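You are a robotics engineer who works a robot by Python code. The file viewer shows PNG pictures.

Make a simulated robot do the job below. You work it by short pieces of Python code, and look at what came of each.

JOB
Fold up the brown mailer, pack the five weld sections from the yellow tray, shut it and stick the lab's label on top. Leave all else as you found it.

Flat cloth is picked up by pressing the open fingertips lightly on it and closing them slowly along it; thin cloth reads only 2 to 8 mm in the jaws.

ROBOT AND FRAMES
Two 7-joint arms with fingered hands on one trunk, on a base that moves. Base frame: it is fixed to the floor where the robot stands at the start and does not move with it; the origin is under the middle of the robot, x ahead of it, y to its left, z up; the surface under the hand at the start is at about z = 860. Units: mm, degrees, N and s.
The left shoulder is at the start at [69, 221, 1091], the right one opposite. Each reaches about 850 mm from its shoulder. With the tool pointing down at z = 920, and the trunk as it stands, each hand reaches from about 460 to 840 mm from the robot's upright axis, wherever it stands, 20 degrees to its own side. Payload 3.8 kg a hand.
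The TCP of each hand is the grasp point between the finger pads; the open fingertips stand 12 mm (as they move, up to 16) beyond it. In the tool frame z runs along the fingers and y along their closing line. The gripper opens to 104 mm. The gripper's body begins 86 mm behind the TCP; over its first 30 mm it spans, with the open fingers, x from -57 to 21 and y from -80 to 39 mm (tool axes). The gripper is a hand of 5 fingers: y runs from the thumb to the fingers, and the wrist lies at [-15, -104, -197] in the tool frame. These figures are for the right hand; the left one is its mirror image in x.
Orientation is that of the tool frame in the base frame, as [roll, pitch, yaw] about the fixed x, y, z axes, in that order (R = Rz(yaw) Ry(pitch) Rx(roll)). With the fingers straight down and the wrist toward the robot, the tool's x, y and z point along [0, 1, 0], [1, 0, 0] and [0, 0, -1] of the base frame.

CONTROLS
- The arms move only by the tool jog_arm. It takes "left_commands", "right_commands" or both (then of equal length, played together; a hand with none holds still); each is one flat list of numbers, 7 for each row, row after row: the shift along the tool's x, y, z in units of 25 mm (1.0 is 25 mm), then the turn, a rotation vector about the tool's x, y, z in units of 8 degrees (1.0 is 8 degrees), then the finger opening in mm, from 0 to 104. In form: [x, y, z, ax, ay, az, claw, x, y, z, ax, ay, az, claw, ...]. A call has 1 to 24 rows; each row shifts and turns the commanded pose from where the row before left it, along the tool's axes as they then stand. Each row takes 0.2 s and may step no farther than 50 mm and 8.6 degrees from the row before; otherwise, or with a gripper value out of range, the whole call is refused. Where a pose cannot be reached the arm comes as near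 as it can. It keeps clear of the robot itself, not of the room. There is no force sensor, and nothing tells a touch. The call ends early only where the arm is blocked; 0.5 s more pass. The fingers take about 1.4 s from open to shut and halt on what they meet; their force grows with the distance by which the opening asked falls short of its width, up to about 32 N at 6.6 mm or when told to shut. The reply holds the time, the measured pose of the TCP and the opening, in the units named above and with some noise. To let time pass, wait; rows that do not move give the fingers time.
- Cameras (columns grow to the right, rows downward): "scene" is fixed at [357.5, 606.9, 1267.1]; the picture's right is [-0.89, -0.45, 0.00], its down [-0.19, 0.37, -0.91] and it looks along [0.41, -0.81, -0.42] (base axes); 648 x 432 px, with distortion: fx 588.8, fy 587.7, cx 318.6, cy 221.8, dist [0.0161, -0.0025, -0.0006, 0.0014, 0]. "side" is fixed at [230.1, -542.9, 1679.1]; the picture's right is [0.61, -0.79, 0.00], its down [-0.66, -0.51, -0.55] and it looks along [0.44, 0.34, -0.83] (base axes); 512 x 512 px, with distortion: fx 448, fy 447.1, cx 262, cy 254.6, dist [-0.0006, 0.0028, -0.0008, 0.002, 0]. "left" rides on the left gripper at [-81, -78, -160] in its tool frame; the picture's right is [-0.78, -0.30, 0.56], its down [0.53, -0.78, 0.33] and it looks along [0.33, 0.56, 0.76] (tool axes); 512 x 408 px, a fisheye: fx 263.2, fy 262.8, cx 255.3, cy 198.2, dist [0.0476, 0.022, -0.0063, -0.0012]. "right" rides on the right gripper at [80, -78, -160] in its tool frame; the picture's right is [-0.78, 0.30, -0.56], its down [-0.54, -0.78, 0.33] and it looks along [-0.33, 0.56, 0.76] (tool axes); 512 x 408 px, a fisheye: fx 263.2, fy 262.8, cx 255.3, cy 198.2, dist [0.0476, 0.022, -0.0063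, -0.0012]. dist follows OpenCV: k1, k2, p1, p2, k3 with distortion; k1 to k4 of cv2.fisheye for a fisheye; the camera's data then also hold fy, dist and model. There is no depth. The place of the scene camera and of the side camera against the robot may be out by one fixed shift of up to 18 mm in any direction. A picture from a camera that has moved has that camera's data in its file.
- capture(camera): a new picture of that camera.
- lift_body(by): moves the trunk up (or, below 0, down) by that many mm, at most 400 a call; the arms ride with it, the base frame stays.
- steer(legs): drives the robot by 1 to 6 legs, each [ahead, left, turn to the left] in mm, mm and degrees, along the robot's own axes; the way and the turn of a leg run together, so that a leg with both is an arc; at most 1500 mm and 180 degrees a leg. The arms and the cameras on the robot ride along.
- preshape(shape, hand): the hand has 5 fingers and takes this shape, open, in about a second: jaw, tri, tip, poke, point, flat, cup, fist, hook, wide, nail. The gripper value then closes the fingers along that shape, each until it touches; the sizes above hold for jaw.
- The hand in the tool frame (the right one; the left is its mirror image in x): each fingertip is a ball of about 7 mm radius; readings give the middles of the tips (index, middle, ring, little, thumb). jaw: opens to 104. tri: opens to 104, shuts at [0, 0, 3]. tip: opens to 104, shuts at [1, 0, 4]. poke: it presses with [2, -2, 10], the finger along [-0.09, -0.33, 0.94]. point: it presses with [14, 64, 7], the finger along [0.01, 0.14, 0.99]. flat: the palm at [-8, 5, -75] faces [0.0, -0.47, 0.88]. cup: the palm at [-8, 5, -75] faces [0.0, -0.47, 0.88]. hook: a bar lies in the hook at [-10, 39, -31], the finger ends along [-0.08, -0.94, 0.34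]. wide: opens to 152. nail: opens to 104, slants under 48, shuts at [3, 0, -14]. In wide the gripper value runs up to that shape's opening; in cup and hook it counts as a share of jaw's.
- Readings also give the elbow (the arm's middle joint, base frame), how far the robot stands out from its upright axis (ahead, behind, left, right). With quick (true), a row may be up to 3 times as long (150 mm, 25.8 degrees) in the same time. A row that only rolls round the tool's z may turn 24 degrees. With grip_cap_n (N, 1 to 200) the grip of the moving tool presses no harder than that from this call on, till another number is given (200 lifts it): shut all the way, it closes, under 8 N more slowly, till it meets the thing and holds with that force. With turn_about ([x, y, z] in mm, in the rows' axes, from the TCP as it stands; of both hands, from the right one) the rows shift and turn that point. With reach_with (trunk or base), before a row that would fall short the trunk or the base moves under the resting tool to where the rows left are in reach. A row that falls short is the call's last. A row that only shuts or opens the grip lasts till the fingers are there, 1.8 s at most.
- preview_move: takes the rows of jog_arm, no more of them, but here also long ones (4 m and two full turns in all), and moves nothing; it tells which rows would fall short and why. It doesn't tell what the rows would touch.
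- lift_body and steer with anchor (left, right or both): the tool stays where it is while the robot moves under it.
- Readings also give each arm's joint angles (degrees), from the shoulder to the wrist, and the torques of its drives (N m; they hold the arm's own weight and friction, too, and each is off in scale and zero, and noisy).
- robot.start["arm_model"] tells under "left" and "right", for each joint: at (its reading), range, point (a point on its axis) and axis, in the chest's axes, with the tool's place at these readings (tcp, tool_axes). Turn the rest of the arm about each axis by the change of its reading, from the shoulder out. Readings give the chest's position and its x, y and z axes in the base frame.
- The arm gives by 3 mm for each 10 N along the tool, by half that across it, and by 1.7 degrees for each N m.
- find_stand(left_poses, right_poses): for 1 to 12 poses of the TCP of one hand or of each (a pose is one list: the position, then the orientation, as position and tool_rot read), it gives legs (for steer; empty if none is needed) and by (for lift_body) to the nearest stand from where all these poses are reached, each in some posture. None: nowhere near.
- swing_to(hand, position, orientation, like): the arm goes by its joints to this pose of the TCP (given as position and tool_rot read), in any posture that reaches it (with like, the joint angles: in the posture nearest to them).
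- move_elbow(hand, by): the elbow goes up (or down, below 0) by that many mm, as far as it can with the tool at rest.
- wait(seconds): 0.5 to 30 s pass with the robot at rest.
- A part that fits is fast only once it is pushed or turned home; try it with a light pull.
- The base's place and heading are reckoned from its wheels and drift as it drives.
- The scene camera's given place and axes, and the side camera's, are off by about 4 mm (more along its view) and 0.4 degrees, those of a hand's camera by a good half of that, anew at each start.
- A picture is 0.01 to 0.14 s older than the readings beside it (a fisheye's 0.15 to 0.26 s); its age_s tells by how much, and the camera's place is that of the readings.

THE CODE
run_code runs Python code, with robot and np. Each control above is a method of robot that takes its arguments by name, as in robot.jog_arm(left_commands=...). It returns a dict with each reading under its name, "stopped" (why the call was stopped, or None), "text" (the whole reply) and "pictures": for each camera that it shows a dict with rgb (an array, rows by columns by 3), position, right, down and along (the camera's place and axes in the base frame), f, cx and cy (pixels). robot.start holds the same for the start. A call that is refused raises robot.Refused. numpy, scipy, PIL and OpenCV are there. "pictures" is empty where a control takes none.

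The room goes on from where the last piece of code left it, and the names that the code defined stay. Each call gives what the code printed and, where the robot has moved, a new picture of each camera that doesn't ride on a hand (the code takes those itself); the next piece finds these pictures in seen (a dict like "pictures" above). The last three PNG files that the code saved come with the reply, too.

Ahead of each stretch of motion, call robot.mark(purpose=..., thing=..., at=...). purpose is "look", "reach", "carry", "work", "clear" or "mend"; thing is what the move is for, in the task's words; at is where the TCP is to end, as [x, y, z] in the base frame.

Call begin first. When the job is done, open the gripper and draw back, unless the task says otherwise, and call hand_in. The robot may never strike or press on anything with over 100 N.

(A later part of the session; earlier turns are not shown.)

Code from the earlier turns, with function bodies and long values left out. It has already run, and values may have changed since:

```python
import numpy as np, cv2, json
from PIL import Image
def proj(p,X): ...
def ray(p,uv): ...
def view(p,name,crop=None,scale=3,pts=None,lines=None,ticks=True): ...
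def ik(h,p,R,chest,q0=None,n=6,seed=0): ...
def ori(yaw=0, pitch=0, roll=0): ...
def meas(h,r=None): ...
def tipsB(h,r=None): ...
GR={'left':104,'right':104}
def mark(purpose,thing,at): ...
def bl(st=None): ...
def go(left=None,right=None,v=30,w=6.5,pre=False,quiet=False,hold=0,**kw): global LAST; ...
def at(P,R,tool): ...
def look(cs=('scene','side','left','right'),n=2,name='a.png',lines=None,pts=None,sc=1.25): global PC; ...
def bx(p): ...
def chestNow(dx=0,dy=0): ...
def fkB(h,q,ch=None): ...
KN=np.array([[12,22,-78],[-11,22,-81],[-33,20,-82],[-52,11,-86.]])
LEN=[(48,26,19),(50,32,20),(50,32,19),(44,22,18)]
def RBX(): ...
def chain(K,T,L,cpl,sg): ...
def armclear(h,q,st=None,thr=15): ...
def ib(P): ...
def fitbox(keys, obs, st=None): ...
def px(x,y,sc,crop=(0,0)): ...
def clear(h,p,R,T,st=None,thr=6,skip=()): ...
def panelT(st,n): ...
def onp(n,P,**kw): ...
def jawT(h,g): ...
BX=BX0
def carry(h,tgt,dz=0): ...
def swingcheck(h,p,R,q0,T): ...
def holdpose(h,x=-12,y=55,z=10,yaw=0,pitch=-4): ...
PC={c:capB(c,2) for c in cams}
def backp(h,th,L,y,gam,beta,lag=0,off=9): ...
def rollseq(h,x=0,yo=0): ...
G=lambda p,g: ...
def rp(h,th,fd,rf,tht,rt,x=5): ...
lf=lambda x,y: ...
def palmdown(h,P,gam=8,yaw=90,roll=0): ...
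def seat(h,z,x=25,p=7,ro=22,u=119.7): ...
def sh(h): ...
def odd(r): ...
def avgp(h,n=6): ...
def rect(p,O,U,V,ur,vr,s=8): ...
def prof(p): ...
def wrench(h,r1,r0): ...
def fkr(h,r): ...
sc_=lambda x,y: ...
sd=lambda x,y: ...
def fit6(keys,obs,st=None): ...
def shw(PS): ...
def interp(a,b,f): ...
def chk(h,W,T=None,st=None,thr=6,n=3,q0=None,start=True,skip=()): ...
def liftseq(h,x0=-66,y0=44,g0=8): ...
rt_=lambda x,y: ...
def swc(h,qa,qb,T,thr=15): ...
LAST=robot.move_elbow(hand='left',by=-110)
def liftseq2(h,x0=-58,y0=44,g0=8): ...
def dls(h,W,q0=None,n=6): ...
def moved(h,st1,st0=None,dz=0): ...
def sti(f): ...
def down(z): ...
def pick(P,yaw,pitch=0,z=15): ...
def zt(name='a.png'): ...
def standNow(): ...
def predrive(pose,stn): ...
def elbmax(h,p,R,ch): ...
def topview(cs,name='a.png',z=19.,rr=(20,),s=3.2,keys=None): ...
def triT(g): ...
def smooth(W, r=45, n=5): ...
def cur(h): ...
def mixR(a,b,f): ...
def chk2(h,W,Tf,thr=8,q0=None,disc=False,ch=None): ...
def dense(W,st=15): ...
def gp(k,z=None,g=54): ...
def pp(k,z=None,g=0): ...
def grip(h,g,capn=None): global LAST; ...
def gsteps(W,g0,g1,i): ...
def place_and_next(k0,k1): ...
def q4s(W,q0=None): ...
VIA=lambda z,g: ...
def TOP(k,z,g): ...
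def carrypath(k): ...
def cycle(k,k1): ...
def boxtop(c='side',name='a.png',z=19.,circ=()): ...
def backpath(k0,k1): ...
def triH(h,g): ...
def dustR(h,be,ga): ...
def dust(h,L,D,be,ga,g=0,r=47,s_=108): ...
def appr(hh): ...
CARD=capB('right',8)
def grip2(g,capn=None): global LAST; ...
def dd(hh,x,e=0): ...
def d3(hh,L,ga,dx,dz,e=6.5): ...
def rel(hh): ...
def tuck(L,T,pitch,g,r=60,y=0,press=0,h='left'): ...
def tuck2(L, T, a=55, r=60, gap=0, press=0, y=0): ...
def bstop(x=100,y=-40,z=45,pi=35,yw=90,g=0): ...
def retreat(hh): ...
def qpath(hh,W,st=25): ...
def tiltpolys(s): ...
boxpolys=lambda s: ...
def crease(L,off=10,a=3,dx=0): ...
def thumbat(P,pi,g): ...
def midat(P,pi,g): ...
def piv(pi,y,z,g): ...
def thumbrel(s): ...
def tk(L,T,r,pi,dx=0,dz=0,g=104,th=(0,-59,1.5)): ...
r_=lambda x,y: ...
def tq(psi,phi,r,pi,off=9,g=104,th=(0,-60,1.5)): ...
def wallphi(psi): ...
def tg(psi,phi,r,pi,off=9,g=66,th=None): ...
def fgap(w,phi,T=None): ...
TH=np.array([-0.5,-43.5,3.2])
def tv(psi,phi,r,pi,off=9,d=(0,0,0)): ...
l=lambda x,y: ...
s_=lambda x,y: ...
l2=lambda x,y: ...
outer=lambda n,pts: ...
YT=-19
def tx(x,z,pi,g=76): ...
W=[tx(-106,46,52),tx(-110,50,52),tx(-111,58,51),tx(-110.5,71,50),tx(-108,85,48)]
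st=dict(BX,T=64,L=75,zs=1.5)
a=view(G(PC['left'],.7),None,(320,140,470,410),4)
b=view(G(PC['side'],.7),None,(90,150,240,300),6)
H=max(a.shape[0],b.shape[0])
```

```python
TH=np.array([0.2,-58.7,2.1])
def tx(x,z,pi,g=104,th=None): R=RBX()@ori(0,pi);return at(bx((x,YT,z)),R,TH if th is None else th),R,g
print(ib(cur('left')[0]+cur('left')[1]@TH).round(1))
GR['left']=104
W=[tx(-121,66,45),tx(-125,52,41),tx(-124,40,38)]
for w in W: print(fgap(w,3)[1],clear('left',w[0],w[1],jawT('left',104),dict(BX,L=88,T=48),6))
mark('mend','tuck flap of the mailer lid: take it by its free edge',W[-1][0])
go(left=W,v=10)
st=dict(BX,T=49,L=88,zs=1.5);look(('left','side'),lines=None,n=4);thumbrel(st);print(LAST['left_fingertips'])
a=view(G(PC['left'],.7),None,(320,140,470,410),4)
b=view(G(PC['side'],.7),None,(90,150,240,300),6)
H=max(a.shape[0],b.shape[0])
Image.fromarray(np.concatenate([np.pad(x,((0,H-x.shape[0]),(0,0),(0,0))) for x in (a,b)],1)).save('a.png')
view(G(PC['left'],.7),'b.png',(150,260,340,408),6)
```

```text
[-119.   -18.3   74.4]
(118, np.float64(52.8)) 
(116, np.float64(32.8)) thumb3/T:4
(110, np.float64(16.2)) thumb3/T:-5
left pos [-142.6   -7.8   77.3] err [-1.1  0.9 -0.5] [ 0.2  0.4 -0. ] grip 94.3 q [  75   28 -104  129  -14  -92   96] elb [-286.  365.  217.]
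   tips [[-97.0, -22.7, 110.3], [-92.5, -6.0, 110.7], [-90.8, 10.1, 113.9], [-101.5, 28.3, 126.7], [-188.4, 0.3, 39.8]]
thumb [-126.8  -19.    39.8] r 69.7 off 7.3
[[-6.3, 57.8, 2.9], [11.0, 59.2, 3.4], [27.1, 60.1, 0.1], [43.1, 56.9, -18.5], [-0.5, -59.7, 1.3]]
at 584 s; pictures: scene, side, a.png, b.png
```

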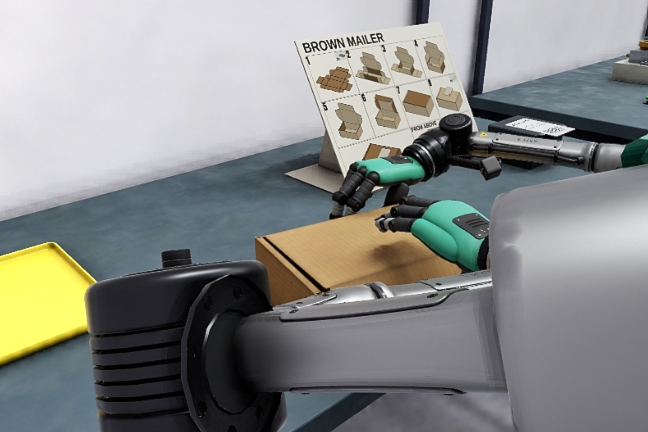

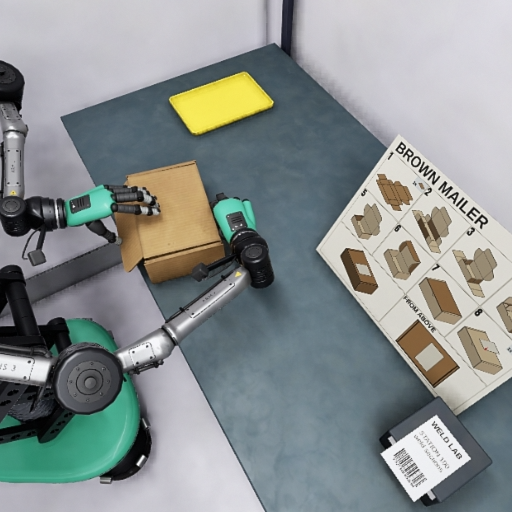

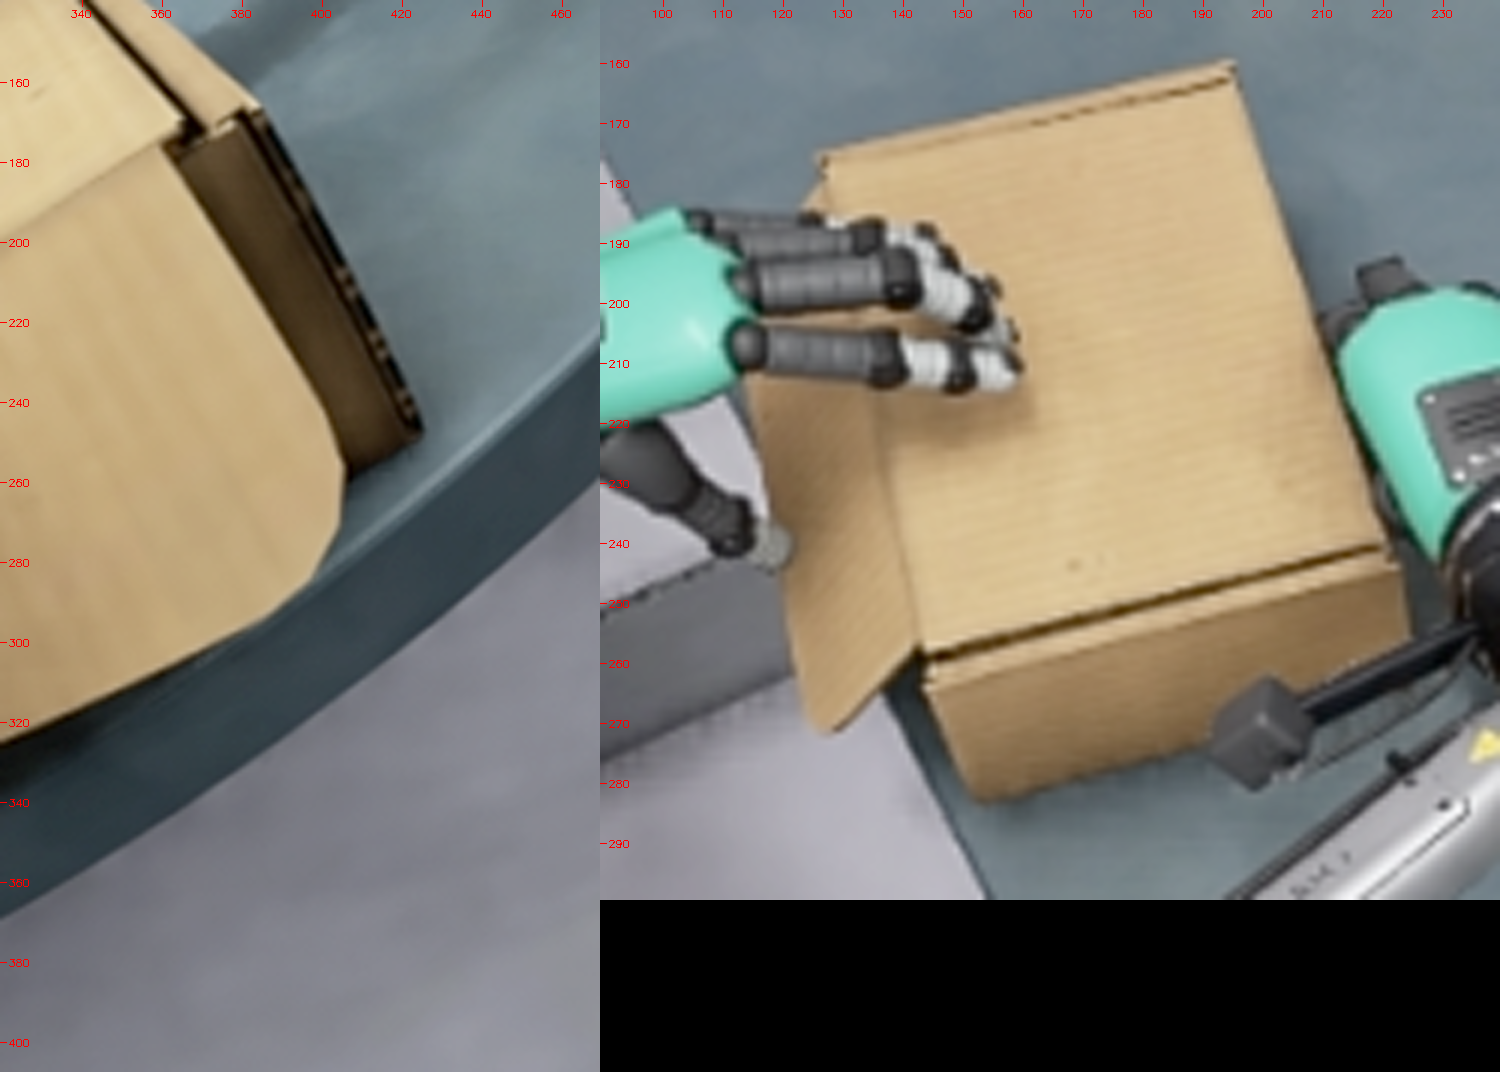

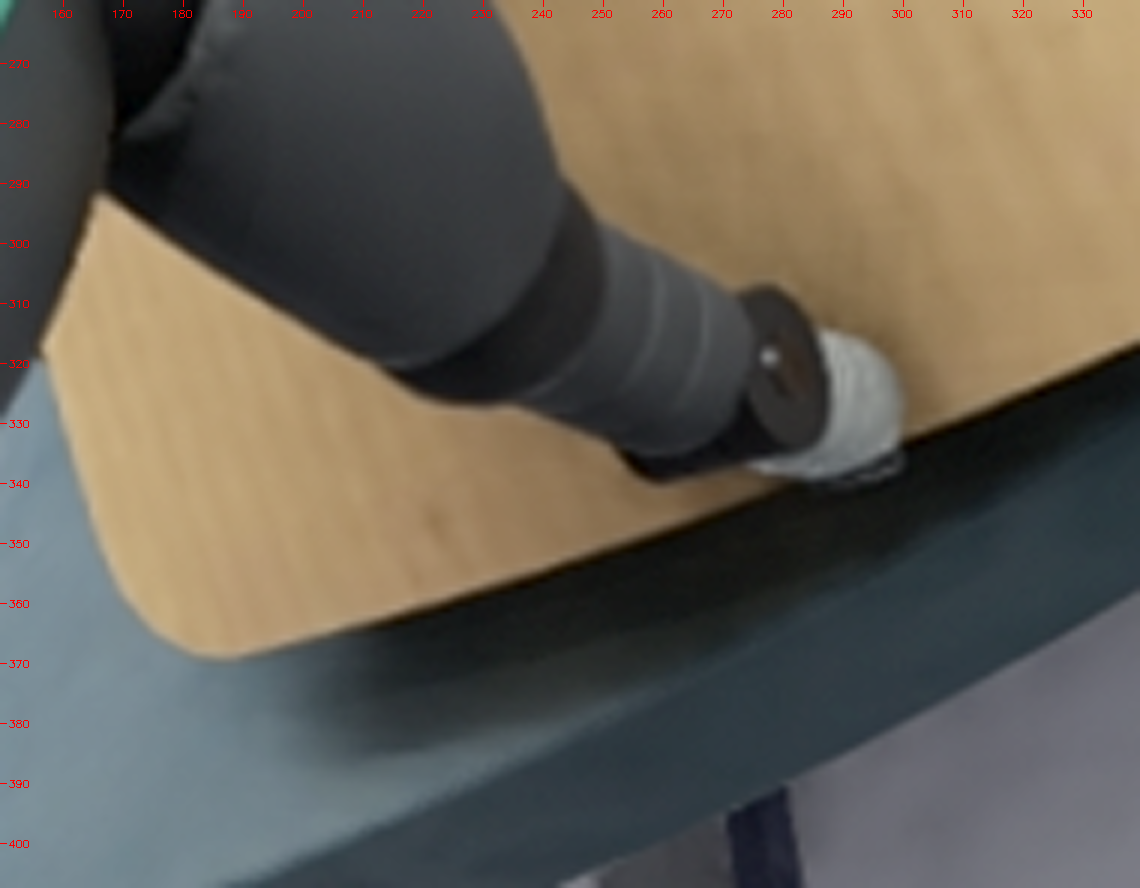

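```python
l=lambda x,y:px(x,y,4,(320,140)); s_=lambda x,y:px(x-600,y,6,(90,150)); l2=lambda x,y:px(x,y,6,(150,260))
obsL=[('left',l(263,107),'Or',1),('left',l(424,431),'Or',0),('left',l(161,148),'T',0),('left',l(120,692),'T',(3,4)),('left',l2(500,587),'T',(3,4)),('left',l2(1100,360),'T',(3,4)),('left',l(5,256),'L',(1,2)),('left',l(270,320),'T',(0,1)),('left',l2(75,455),'T',(6,7))]
obsS=[('side',s_(1233,61),'Ol',2),('side',s_(925,688),'Or',1),('side',s_(978,800),'Or',0),('side',s_(1398,565),'Or',2),('side',s_(917,643),'T',0),('side',s_(785,620),'T',(3,4)),('side',s_(765,470),'T',(3,4)),('side',s_(820,156),'Ol',1)]
s0=dict(BX,zs=1.5,T=48,L=88)
sL=fitbox(['x','y','yaw','T','L'],obsL,s0);sS=fitbox(['x','y','yaw','T','L'],obsS,s0)
sA=fitbox(['x','y','yaw','T','L'],obsL+obsS,s0)
for s in (sL,sA): thumbrel(s);print((panelT(s,'T')@[383,YT,0,1]).round(1))
def edgeplane(uvs):
    # plane through the left camera and the flap's edge; signed distance of the thumb's ball, and the plane's slope in box x-z
    d=ray(PC['left'],np.array(uvs));n=np.linalg.svd(d)[2][-1];n*=np.sign(n[2]);o=np.array(PC['left']['position'])
    nb=n@RBX();print('normal',nb.round(3),'ball above plane',round((tipsB('left')[4]-o)@n,1),'cam',ib(o).round(1))
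edgeplane([l(120,692),l2(500,587),l2(1100,360),l2(330,632)])
print(proj(PC['left'],tipsB('left')[4]))
```

```text
{'x': -61.5, 'y': -2.5, 'yaw': -11.3, 'T': 35.0, 'L': 90.5} res [-1.   0.8 -0.1 -0.3  0.9  0.3  0.2 -0.5  0.6 -1.   0.6  0.1]
{'x': -63.1, 'y': -2.3, 'yaw': -11.1, 'T': 44.6, 'L': 89.8} res [ 0.   0.8 -0.3 -0.4 -1.1  0.5 -0.6  0.2  2.2 -0.8 -0.4  0.4 -0.3  0.1]
{'x': -62.4, 'y': -1.8, 'yaw': -11.0, 'T': 41.7, 'L': 90.1} res [-0.9  1.2  0.1  0.1  0.2 -0.5  0.5  0.3  1.  -1.9  0.5 -1.8  0.2  0.6
  0.  -0.7 -0.8  0.2 -0.3 -0.1  2.6 -0.9  0.5  1.3 -0.1 -0.1]
thumb [-125.   -22.2   39.8] r 64.4 off -2.4
[-134.3  -19.    38.     1. ]
thumb [-124.1  -22.    39.8] r 64.3 off 3.3
[-129.4  -19.    32.7    1. ]
normal [ 0.756 -0.007  0.655] ball above plane 8.2 cam [-238.6  -98.3  155.4]
[[289.49351986 324.22015499]]
at 584 s; pictures: none, as the robot has not moved
```

```python
BX.update(x=-62.4,y=-2.2,yaw=-11.1,T=47,L=90);YT=-18
TH=np.array([0,-59.5,1.6])
print(ib(cur('left')[0]+cur('left')[1]@TH).round(1),ib(tipsB('left')[4]).round(1),ib(tipsB('right')).round(1)[0])
W=[tx(-126,32,40),tx(-127.5,26,42),tx(-126,21,43)]
for w in W: print(fgap(w,0)[1],clear('left',w[0],w[1],jawT('left',104),dict(BX,L=90,T=50),10))
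go(left=W,v=7)
def chk(crop=(150,260,340,408)):
    look(('left','side'),lines=None,n=4);print(LAST['left_fingertips'],'thumb',ib(tipsB('left')[4]).round(1))
    a=view(G(PC['left'],.7),None,(140,120,460,408),3)
    b=view(G(PC['side'],.7),None,(90,150,240,300),5.76)
    H=max(a.shape[0],b.shape[0])
    Image.fromarray(np.concatenate([np.pad(x,((0,H-x.shape[0]),(0,0),(0,0))) for x in (a,b)],1)).save('a.png')
chk()
```

```text
[-122.3  -22.1   39.9] [-124.1  -21.8   39.8] [ 89.6 -17.2  49. ]
(112, np.float64(17.3)) thumb3/T:-1
(116, np.float64(14.5)) thumb3/T:-4
(116, np.float64(11.1)) thumb3/T:-4
left pos [-146.7   -2.4   61.3] err [ 1.1  1.4 -1.4] [ 0.1 -0.  -0. ] grip 90.7 q [  72   28 -109  127  -25  -92  100] elb [-292.  373.  204.]
   tips [[-104.5, -17.1, 98.6], [-99.9, -0.4, 99.2], [-98.3, 15.7, 102.3], [-110.0, 34.3, 113.7], [-186.4, 4.9, 22.0]]
[[-6.3, 57.8, 2.9], [11.0, 59.2, 3.4], [27.1, 60.1, 0.1], [43.1, 56.9, -18.5], [-0.6, -56.3, 1.2]] thumb [-123.1  -16.9   22. ]
at 587 s; pictures: scene, side, a.png
```

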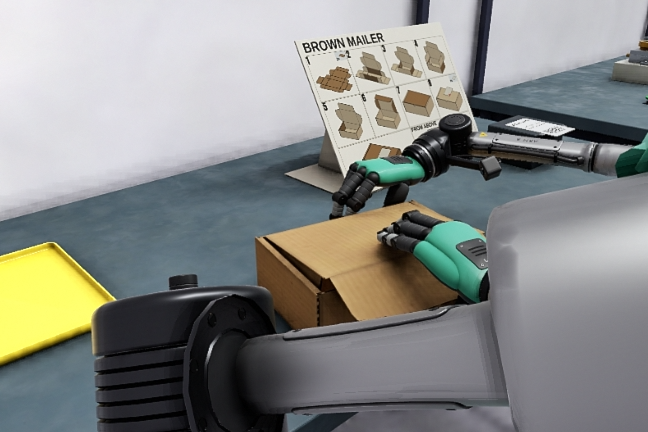

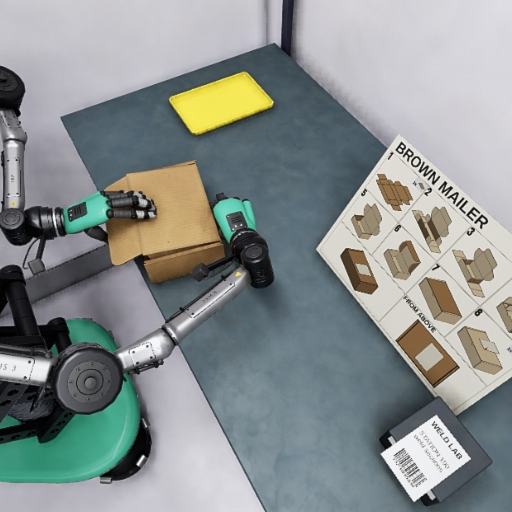

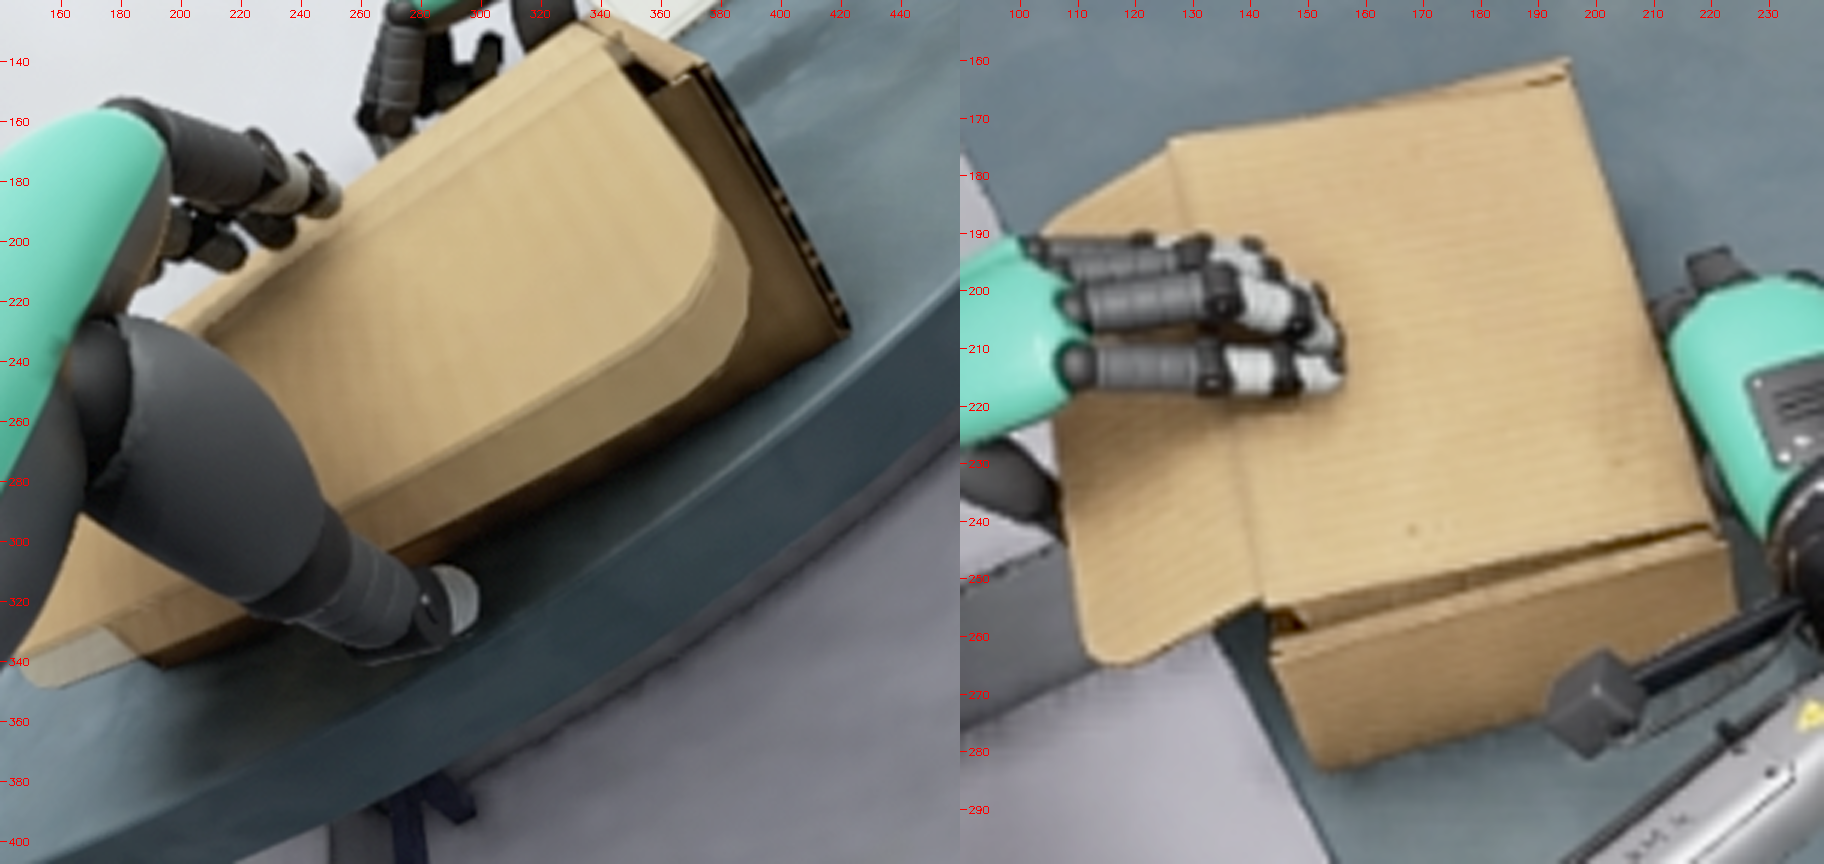

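```python
look(n=4,name='b.png')
T=np.array(LAST['left_fingertips']);m=np.array([-1,1,1.])
p,R=meas('left');Ls=[]
for i in range(4):
    c=np.array(chain(KN[i],T[i]*m,LEN[i],1.05 if i<2 else 1.04,1));d=np.diff(c,axis=0)
    print(i,c.round(1).tolist(),np.degrees(np.arctan2(d[:,1],d[:,2])).round(1));Ls.append((c*m)@R.T+p)
a=view(G(PC['scene'],.6),None,(365,205,445,265),9,lines=Ls)
b=view(G(PC['left'],.6),None,(180,140,270,220),6.75,lines=Ls)
c=view(G(PC['scene'],.6),None,(365,205,445,265),9)
d=view(G(PC['right'],.6),None,(0,0,200,180),3,lines=Ls)
pad=lambda x:np.pad(x,((0,560-x.shape[0]),(0,730-x.shape[1]),(0,0)))
Image.fromarray(np.concatenate([np.concatenate([pad(a),pad(b)],1),np.concatenate([pad(c),pad(d)],1)],0)).save('a.png')
```

```text
0 [[12.0, 22.0, -78.0], [9.1, 52.5, -40.9], [7.5, 60.0, -16.0], [6.3, 57.8, 2.9]] [39.4 16.9 -6.7]
1 [[-11.0, 22.0, -81.0], [-11.0, 58.0, -46.4], [-11.0, 65.8, -15.4], [-11.0, 59.2, 3.4]] [ 46.2  14.2 -19.4]
2 [[-33.0, 20.0, -82.0], [-30.1, 57.3, -48.7], [-28.2, 66.0, -18.0], [-27.1, 60.1, 0.1]] [ 48.3  15.8 -18. ]
3 [[-52.0, 11.0, -86.0], [-47.3, 42.7, -55.4], [-45.0, 53.4, -36.2], [-43.1, 56.9, -18.5]] [46.  29.  11.3]
at 587 s; pictures: b.png, a.png
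```

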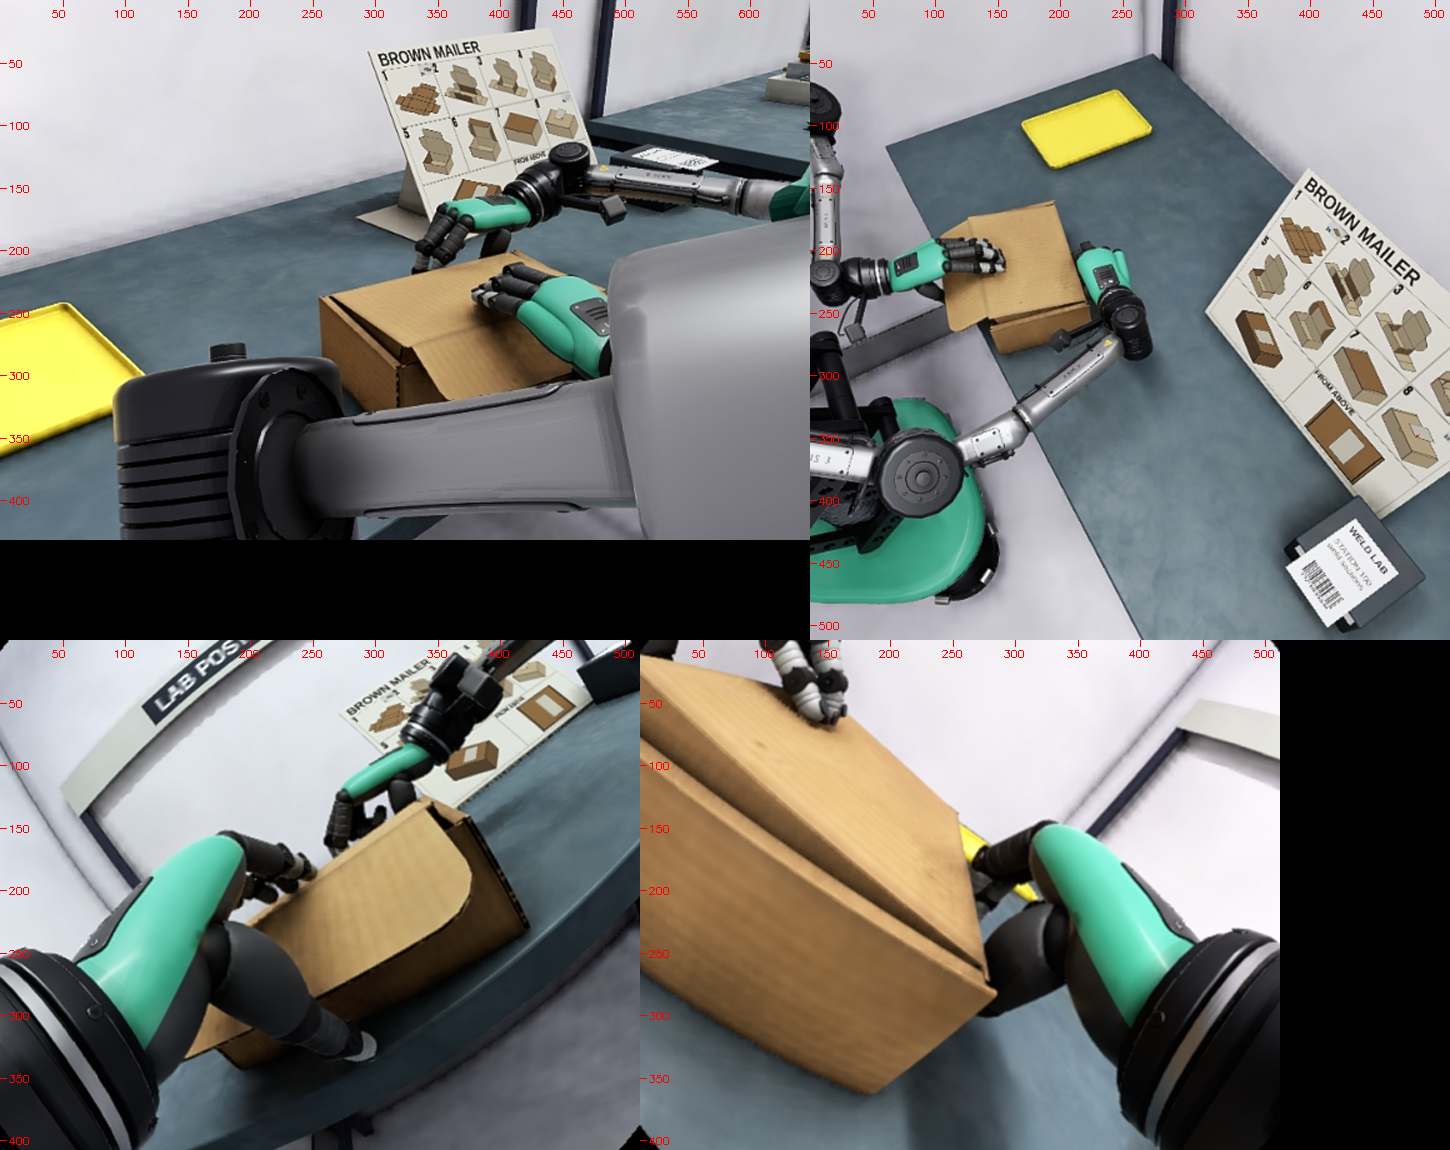

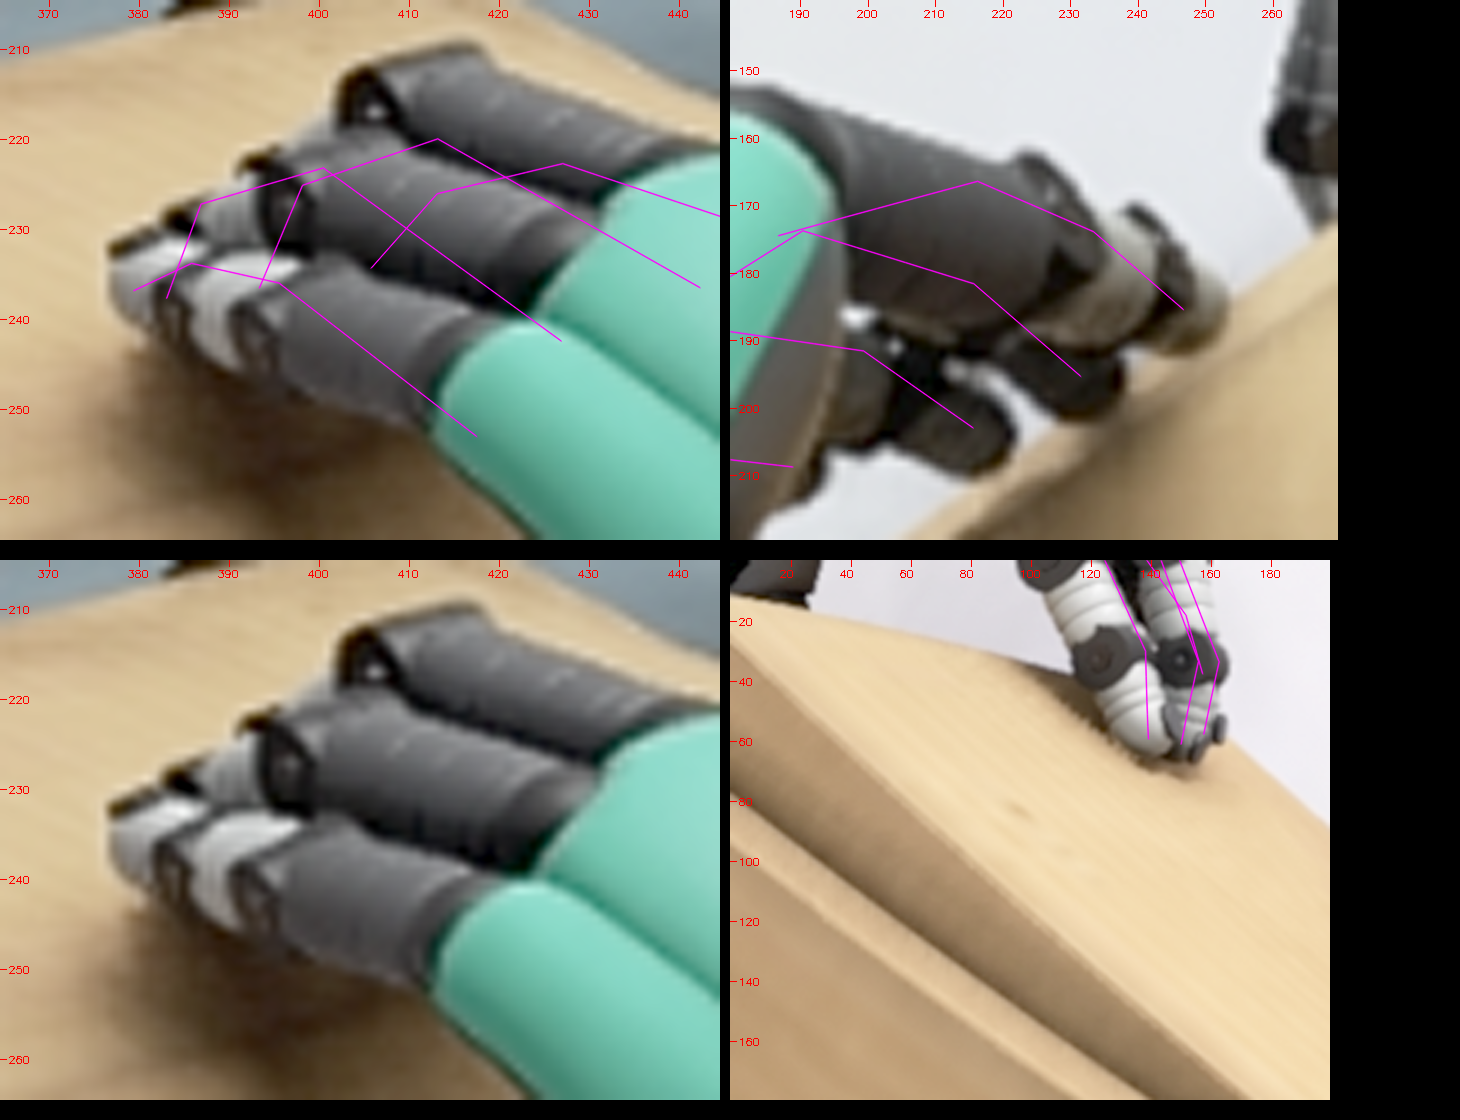

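```python
p,R=meas('left');ims=[]
for cam,xs in (('right',-10),('right',9),('scene',45),('scene',30)):
    im,u,v=rect(G(PC[cam],.7),p+R@[xs,0,0],R@[0,1,0],R@[0,0,-1],(20,90),(-20,70),7)
    im=np.clip(im,0,255).astype(np.uint8).copy()
    for y in range(20,90,10): cv2.line(im,(int((y-20)*7),0),(int((y-20)*7),im.shape[0]),(255,0,0),1);cv2.putText(im,str(y),(int((y-20)*7)+2,12),0,.4,(255,0,0),1)
    for z in range(-10,70,10): cv2.line(im,(0,int((70-z)*7)),(im.shape[1],int((70-z)*7)),(255,0,0),1);cv2.putText(im,str(-z),(2,int((70-z)*7)-2),0,.4,(255,0,0),1)
    ims.append(im)
Image.fromarray(np.concatenate(ims,1)).save('a.png');print(LAST['left_fingertips'])
```

```text
[[-6.3, 57.8, 2.9], [11.0, 59.2, 3.4], [27.1, 60.1, 0.1], [43.1, 56.9, -18.5], [-0.6, -56.3, 1.2]]
at 587 s; pictures: a.png
```

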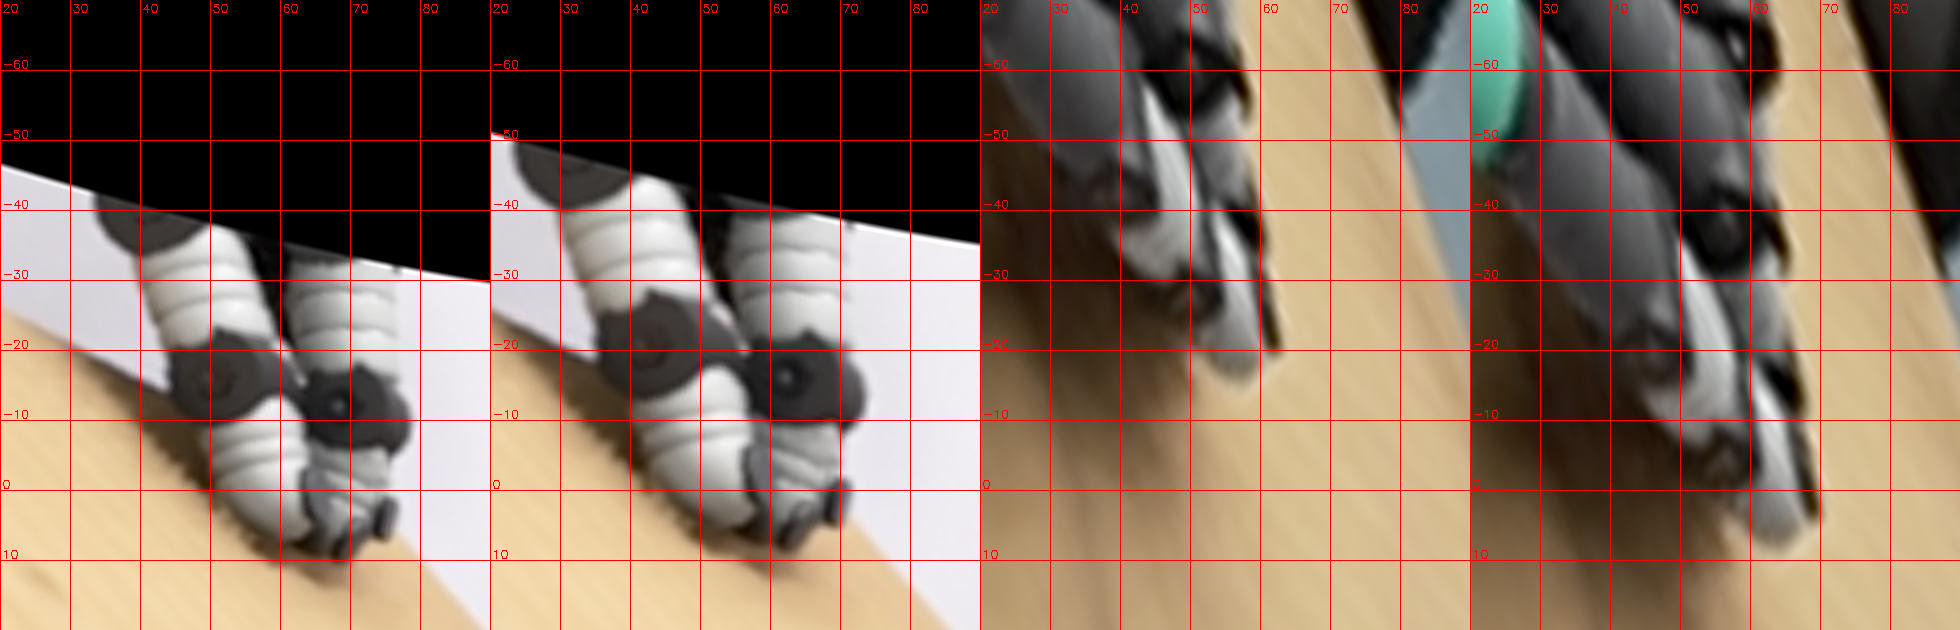

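```python
MT=np.array([11,59.2,3.4])
def mx(x,z,pi,y=-35,g=104): R=RBX()@ori(0,pi);return at(bx((x,y,z)),R,MT),R,g
print(ib(tipsB('left')).round(1))
P_=[((-60,98,39,-14),86,15),((-81,93,34,-22),88,15),((-103,77,26,-30),90,27),((-121,56,16,-35),90,37),((-129,38,8,-35),90,45),((-132,25,4,-35),90,47),((-130.5,14,4,-35),90,51)]
q=np.array(LAST['left_joint angles']);W=[]
for a,L,T in P_:
    w=mx(*a);W.append(w);st=dict(BX,L=L,T=T);e,q=ik('left',w[0],w[1],chestNow(),q,n=1)
    print(a,round(e),q.round().astype(int),fkB('left',q)[2][3].round(),clear('left',w[0],w[1],jawT('left',104),st,8),armclear('left',q,st))
print(go(left=W,v=12,pre=True))
```

```text
[[ -38.5  -22.8   98.6]
 [ -37.1   -5.5   99.2]
 [ -38.7   10.6  102.3]
 [ -53.7   26.6  113.7]
 [-123.1  -16.9   22. ]]
(-60, 98, 39, -14) 0 [  71   27 -108  131  -21  -96   97] [-291.  364.  201.] middle3/L:-1 index3/L:-1 ring3/L:2 index3/T:6 middle3/T:7 ring3/T:7 
(-81, 93, 34, -22) 0 [  70   26 -106  134  -16  -99   95] [-291.  357.  196.] middle3/T:-1 index3/T:-0 middle3/L:1 index3/L:2 ring3/T:4 middle3/F:5 ring3/L:5 index3/F:5 
(-103, 77, 26, -30) 0 [  68   24 -103  136   -7 -102   93] [-292.  349.  188.] middle3/T:1 index3/T:2 ring3/T:5 
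(-121, 56, 16, -35) 0 [  66   23  -97  136    4 -103   91] [-295.  344.  180.] middle3/T:-0 index3/T:1 ring3/T:3 
(-129, 38, 8, -35) 0 [  65   23  -93  135   13 -102   89] [-297.  345.  176.] middle3/T:-0 index3/T:1 ring3/T:3 
(-132, 25, 4, -35) 0 [  64   23  -92  134   17 -101   88] [-299.  346.  173.] middle3/T:-1 ring3/T:-1 index3/T:1 middle2/T:4 ring2/T:6 
(-130.5, 14, 4, -35) 0 [  63   24  -93  133   15 -100   88] [-302.  347.  170.] middle3/T:-1 ring3/T:-0 middle2/T:0 ring2/T:2 index3/T:3 index2/T:5 
13 rows; every row is in reach
left fingertips at the last pose, as now bent (base frame): [[469.0, 25.0, 873.0], [480.0, 38.0, 872.0], [488.0, 52.0, 876.0], [493.0, 67.0, 895.0], [373.0, 96.0, 867.0]]
None
at 587 s; pictures: scene, side
```

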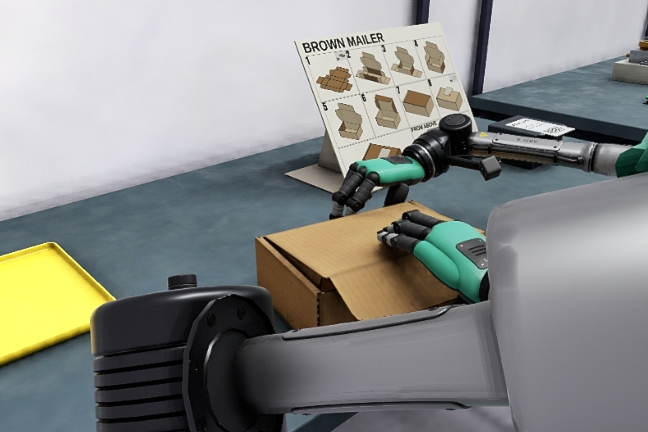

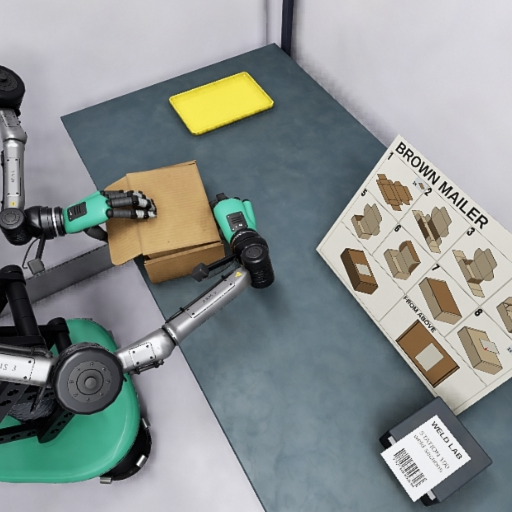

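```python
W[-1]=mx(-129.5,16,4)
mark('mend','tuck flap of the mailer lid: take its free edge on the finger backs',W[-1][0])
go(left=W,v=14)
def chk():
    look(n=3,name='b.png');print(LAST['left_fingertips'],'tips',ib(tipsB('left')[:3]).round(1).tolist())
    a=view(G(PC['left'],.7),None,(120,60,440,340),3)
    b=view(G(PC['side'],.7),None,(90,150,240,300),5.6)
    H=max(a.shape[0],b.shape[0])
    Image.fromarray(np.concatenate([np.pad(x,((0,H-x.shape[0]),(0,0),(0,0))) for x in (a,b)],1)).save('a.png')
chk()
```

```text
left pos [-257.9  -11.9   15. ] err [-1.4 -0.9 -0.3] [-0.1 -0.4 -0. ] grip 98.1 q [  64   24  -93  133   15 -100   88] elb [-302.  349.  174.]
   tips [[-201.5, -29.2, 16.8], [-198.5, -12.1, 15.1], [-193.8, 3.2, 19.5], [-195.3, 19.8, 37.8], [-316.2, 0.0, 9.6]]
[[-6.2, 58.6, 2.7], [11.2, 58.1, 4.4], [27.1, 60.1, 0.1], [43.1, 56.9, -18.5], [0.4, -59.8, 0.8]] tips [[-131.3, -53.3, 16.8], [-131.7, -35.9, 15.1], [-130.0, -20.0, 19.5]]
at 590 s; pictures: scene, side, b.png, a.png
```

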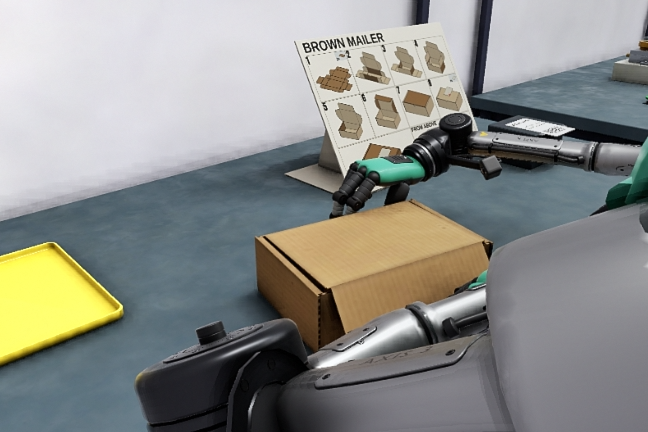

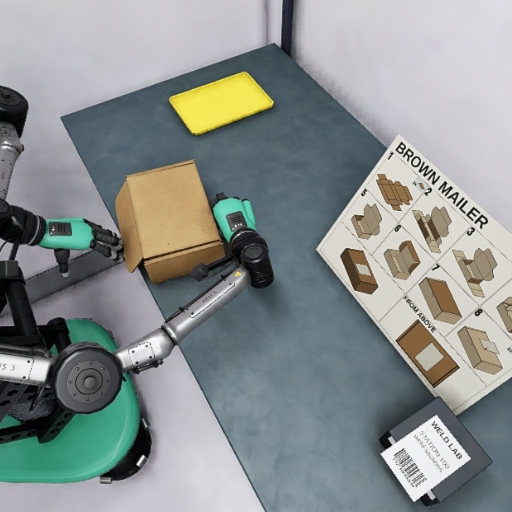

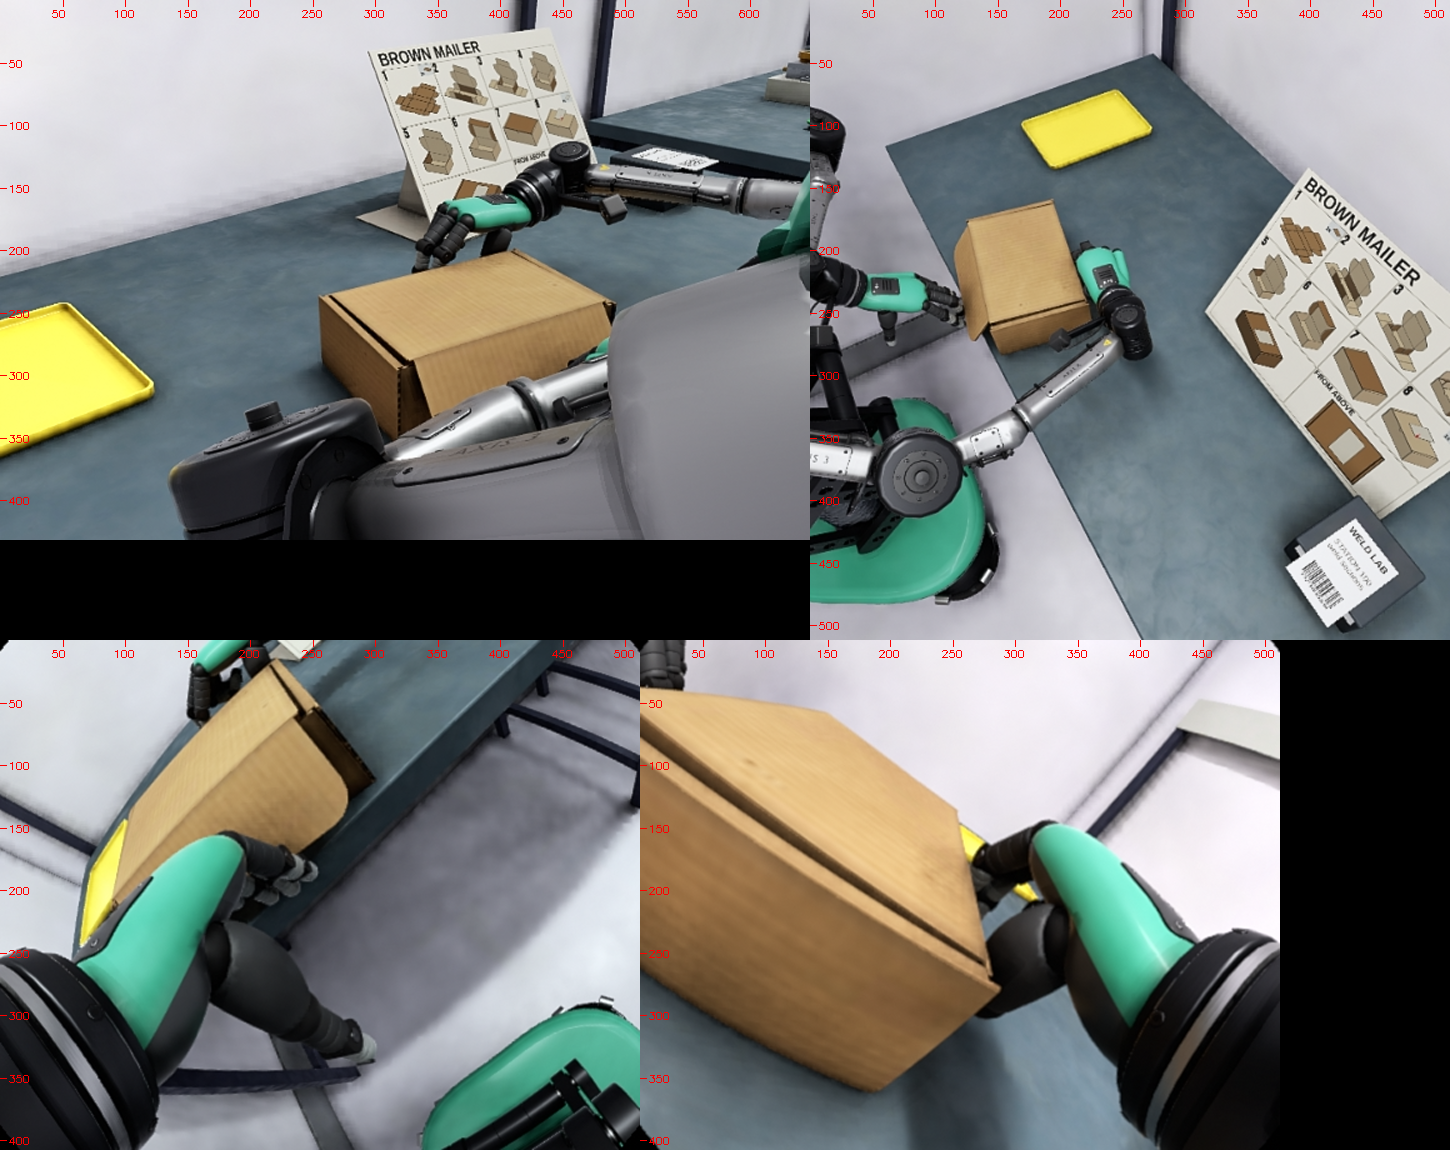

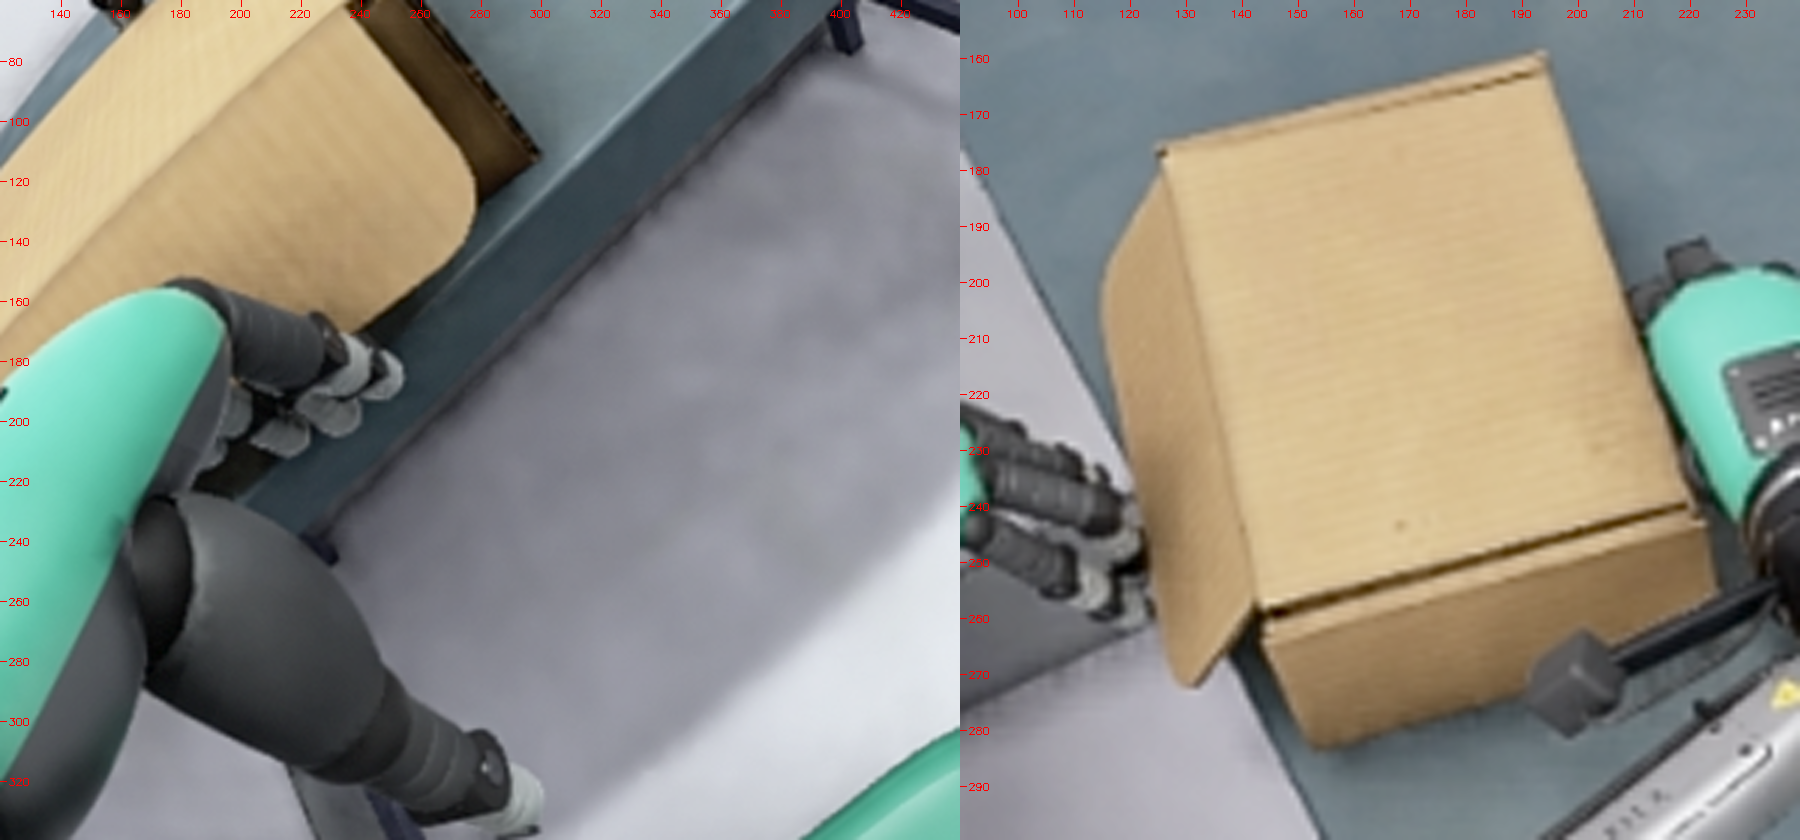

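```python
def edge(phi,T): return onp('T',(383,0,0),L=90-phi,T=T)[[0,2]]
def me(phi,T,pi=4,d=(-8.5,-11.5)): e=edge(phi,T)+d;return mx(e[0],e[1],pi)
W=[me(4,55),me(8,62),me(14,74),me(22,87)]
for w in W: print(ib(w[0]+w[1]@MT).round(1))
mark('work','tuck flap of the mailer lid: fold it in',me(35,106)[0])
go(left=W,v=9)
chk()
```

```text
[-129.2  -35.    23.9]
[-125.1  -35.    32. ]
[-115.8  -35.    43.4]
[-103.6  -35.    60.6]
left pos [-231.9  -15.3   58. ] err [-0.8  0.7 -1.9] [ 0.1  0.4 -0.1] grip 104.0 q [  67   23  -86  132   24 -101   85] elb [-290.  343.  190.]
   tips [[-176.3, -32.7, 58.9], [-170.9, -15.6, 57.8], [-168.9, -0.3, 60.6], [-169.0, 16.1, 80.0], [-290.3, -3.3, 53.4]]
[[-6.2, 57.9, 2.7], [11.6, 59.8, 4.0], [27.0, 58.9, 1.1], [43.1, 56.9, -18.5], [0.4, -59.8, 0.8]] tips [[-105.9, -51.8, 58.9], [-103.9, -34.0, 57.8], [-104.9, -18.6, 60.6]]
at 592 s; pictures: scene, side, b.png, a.png
```

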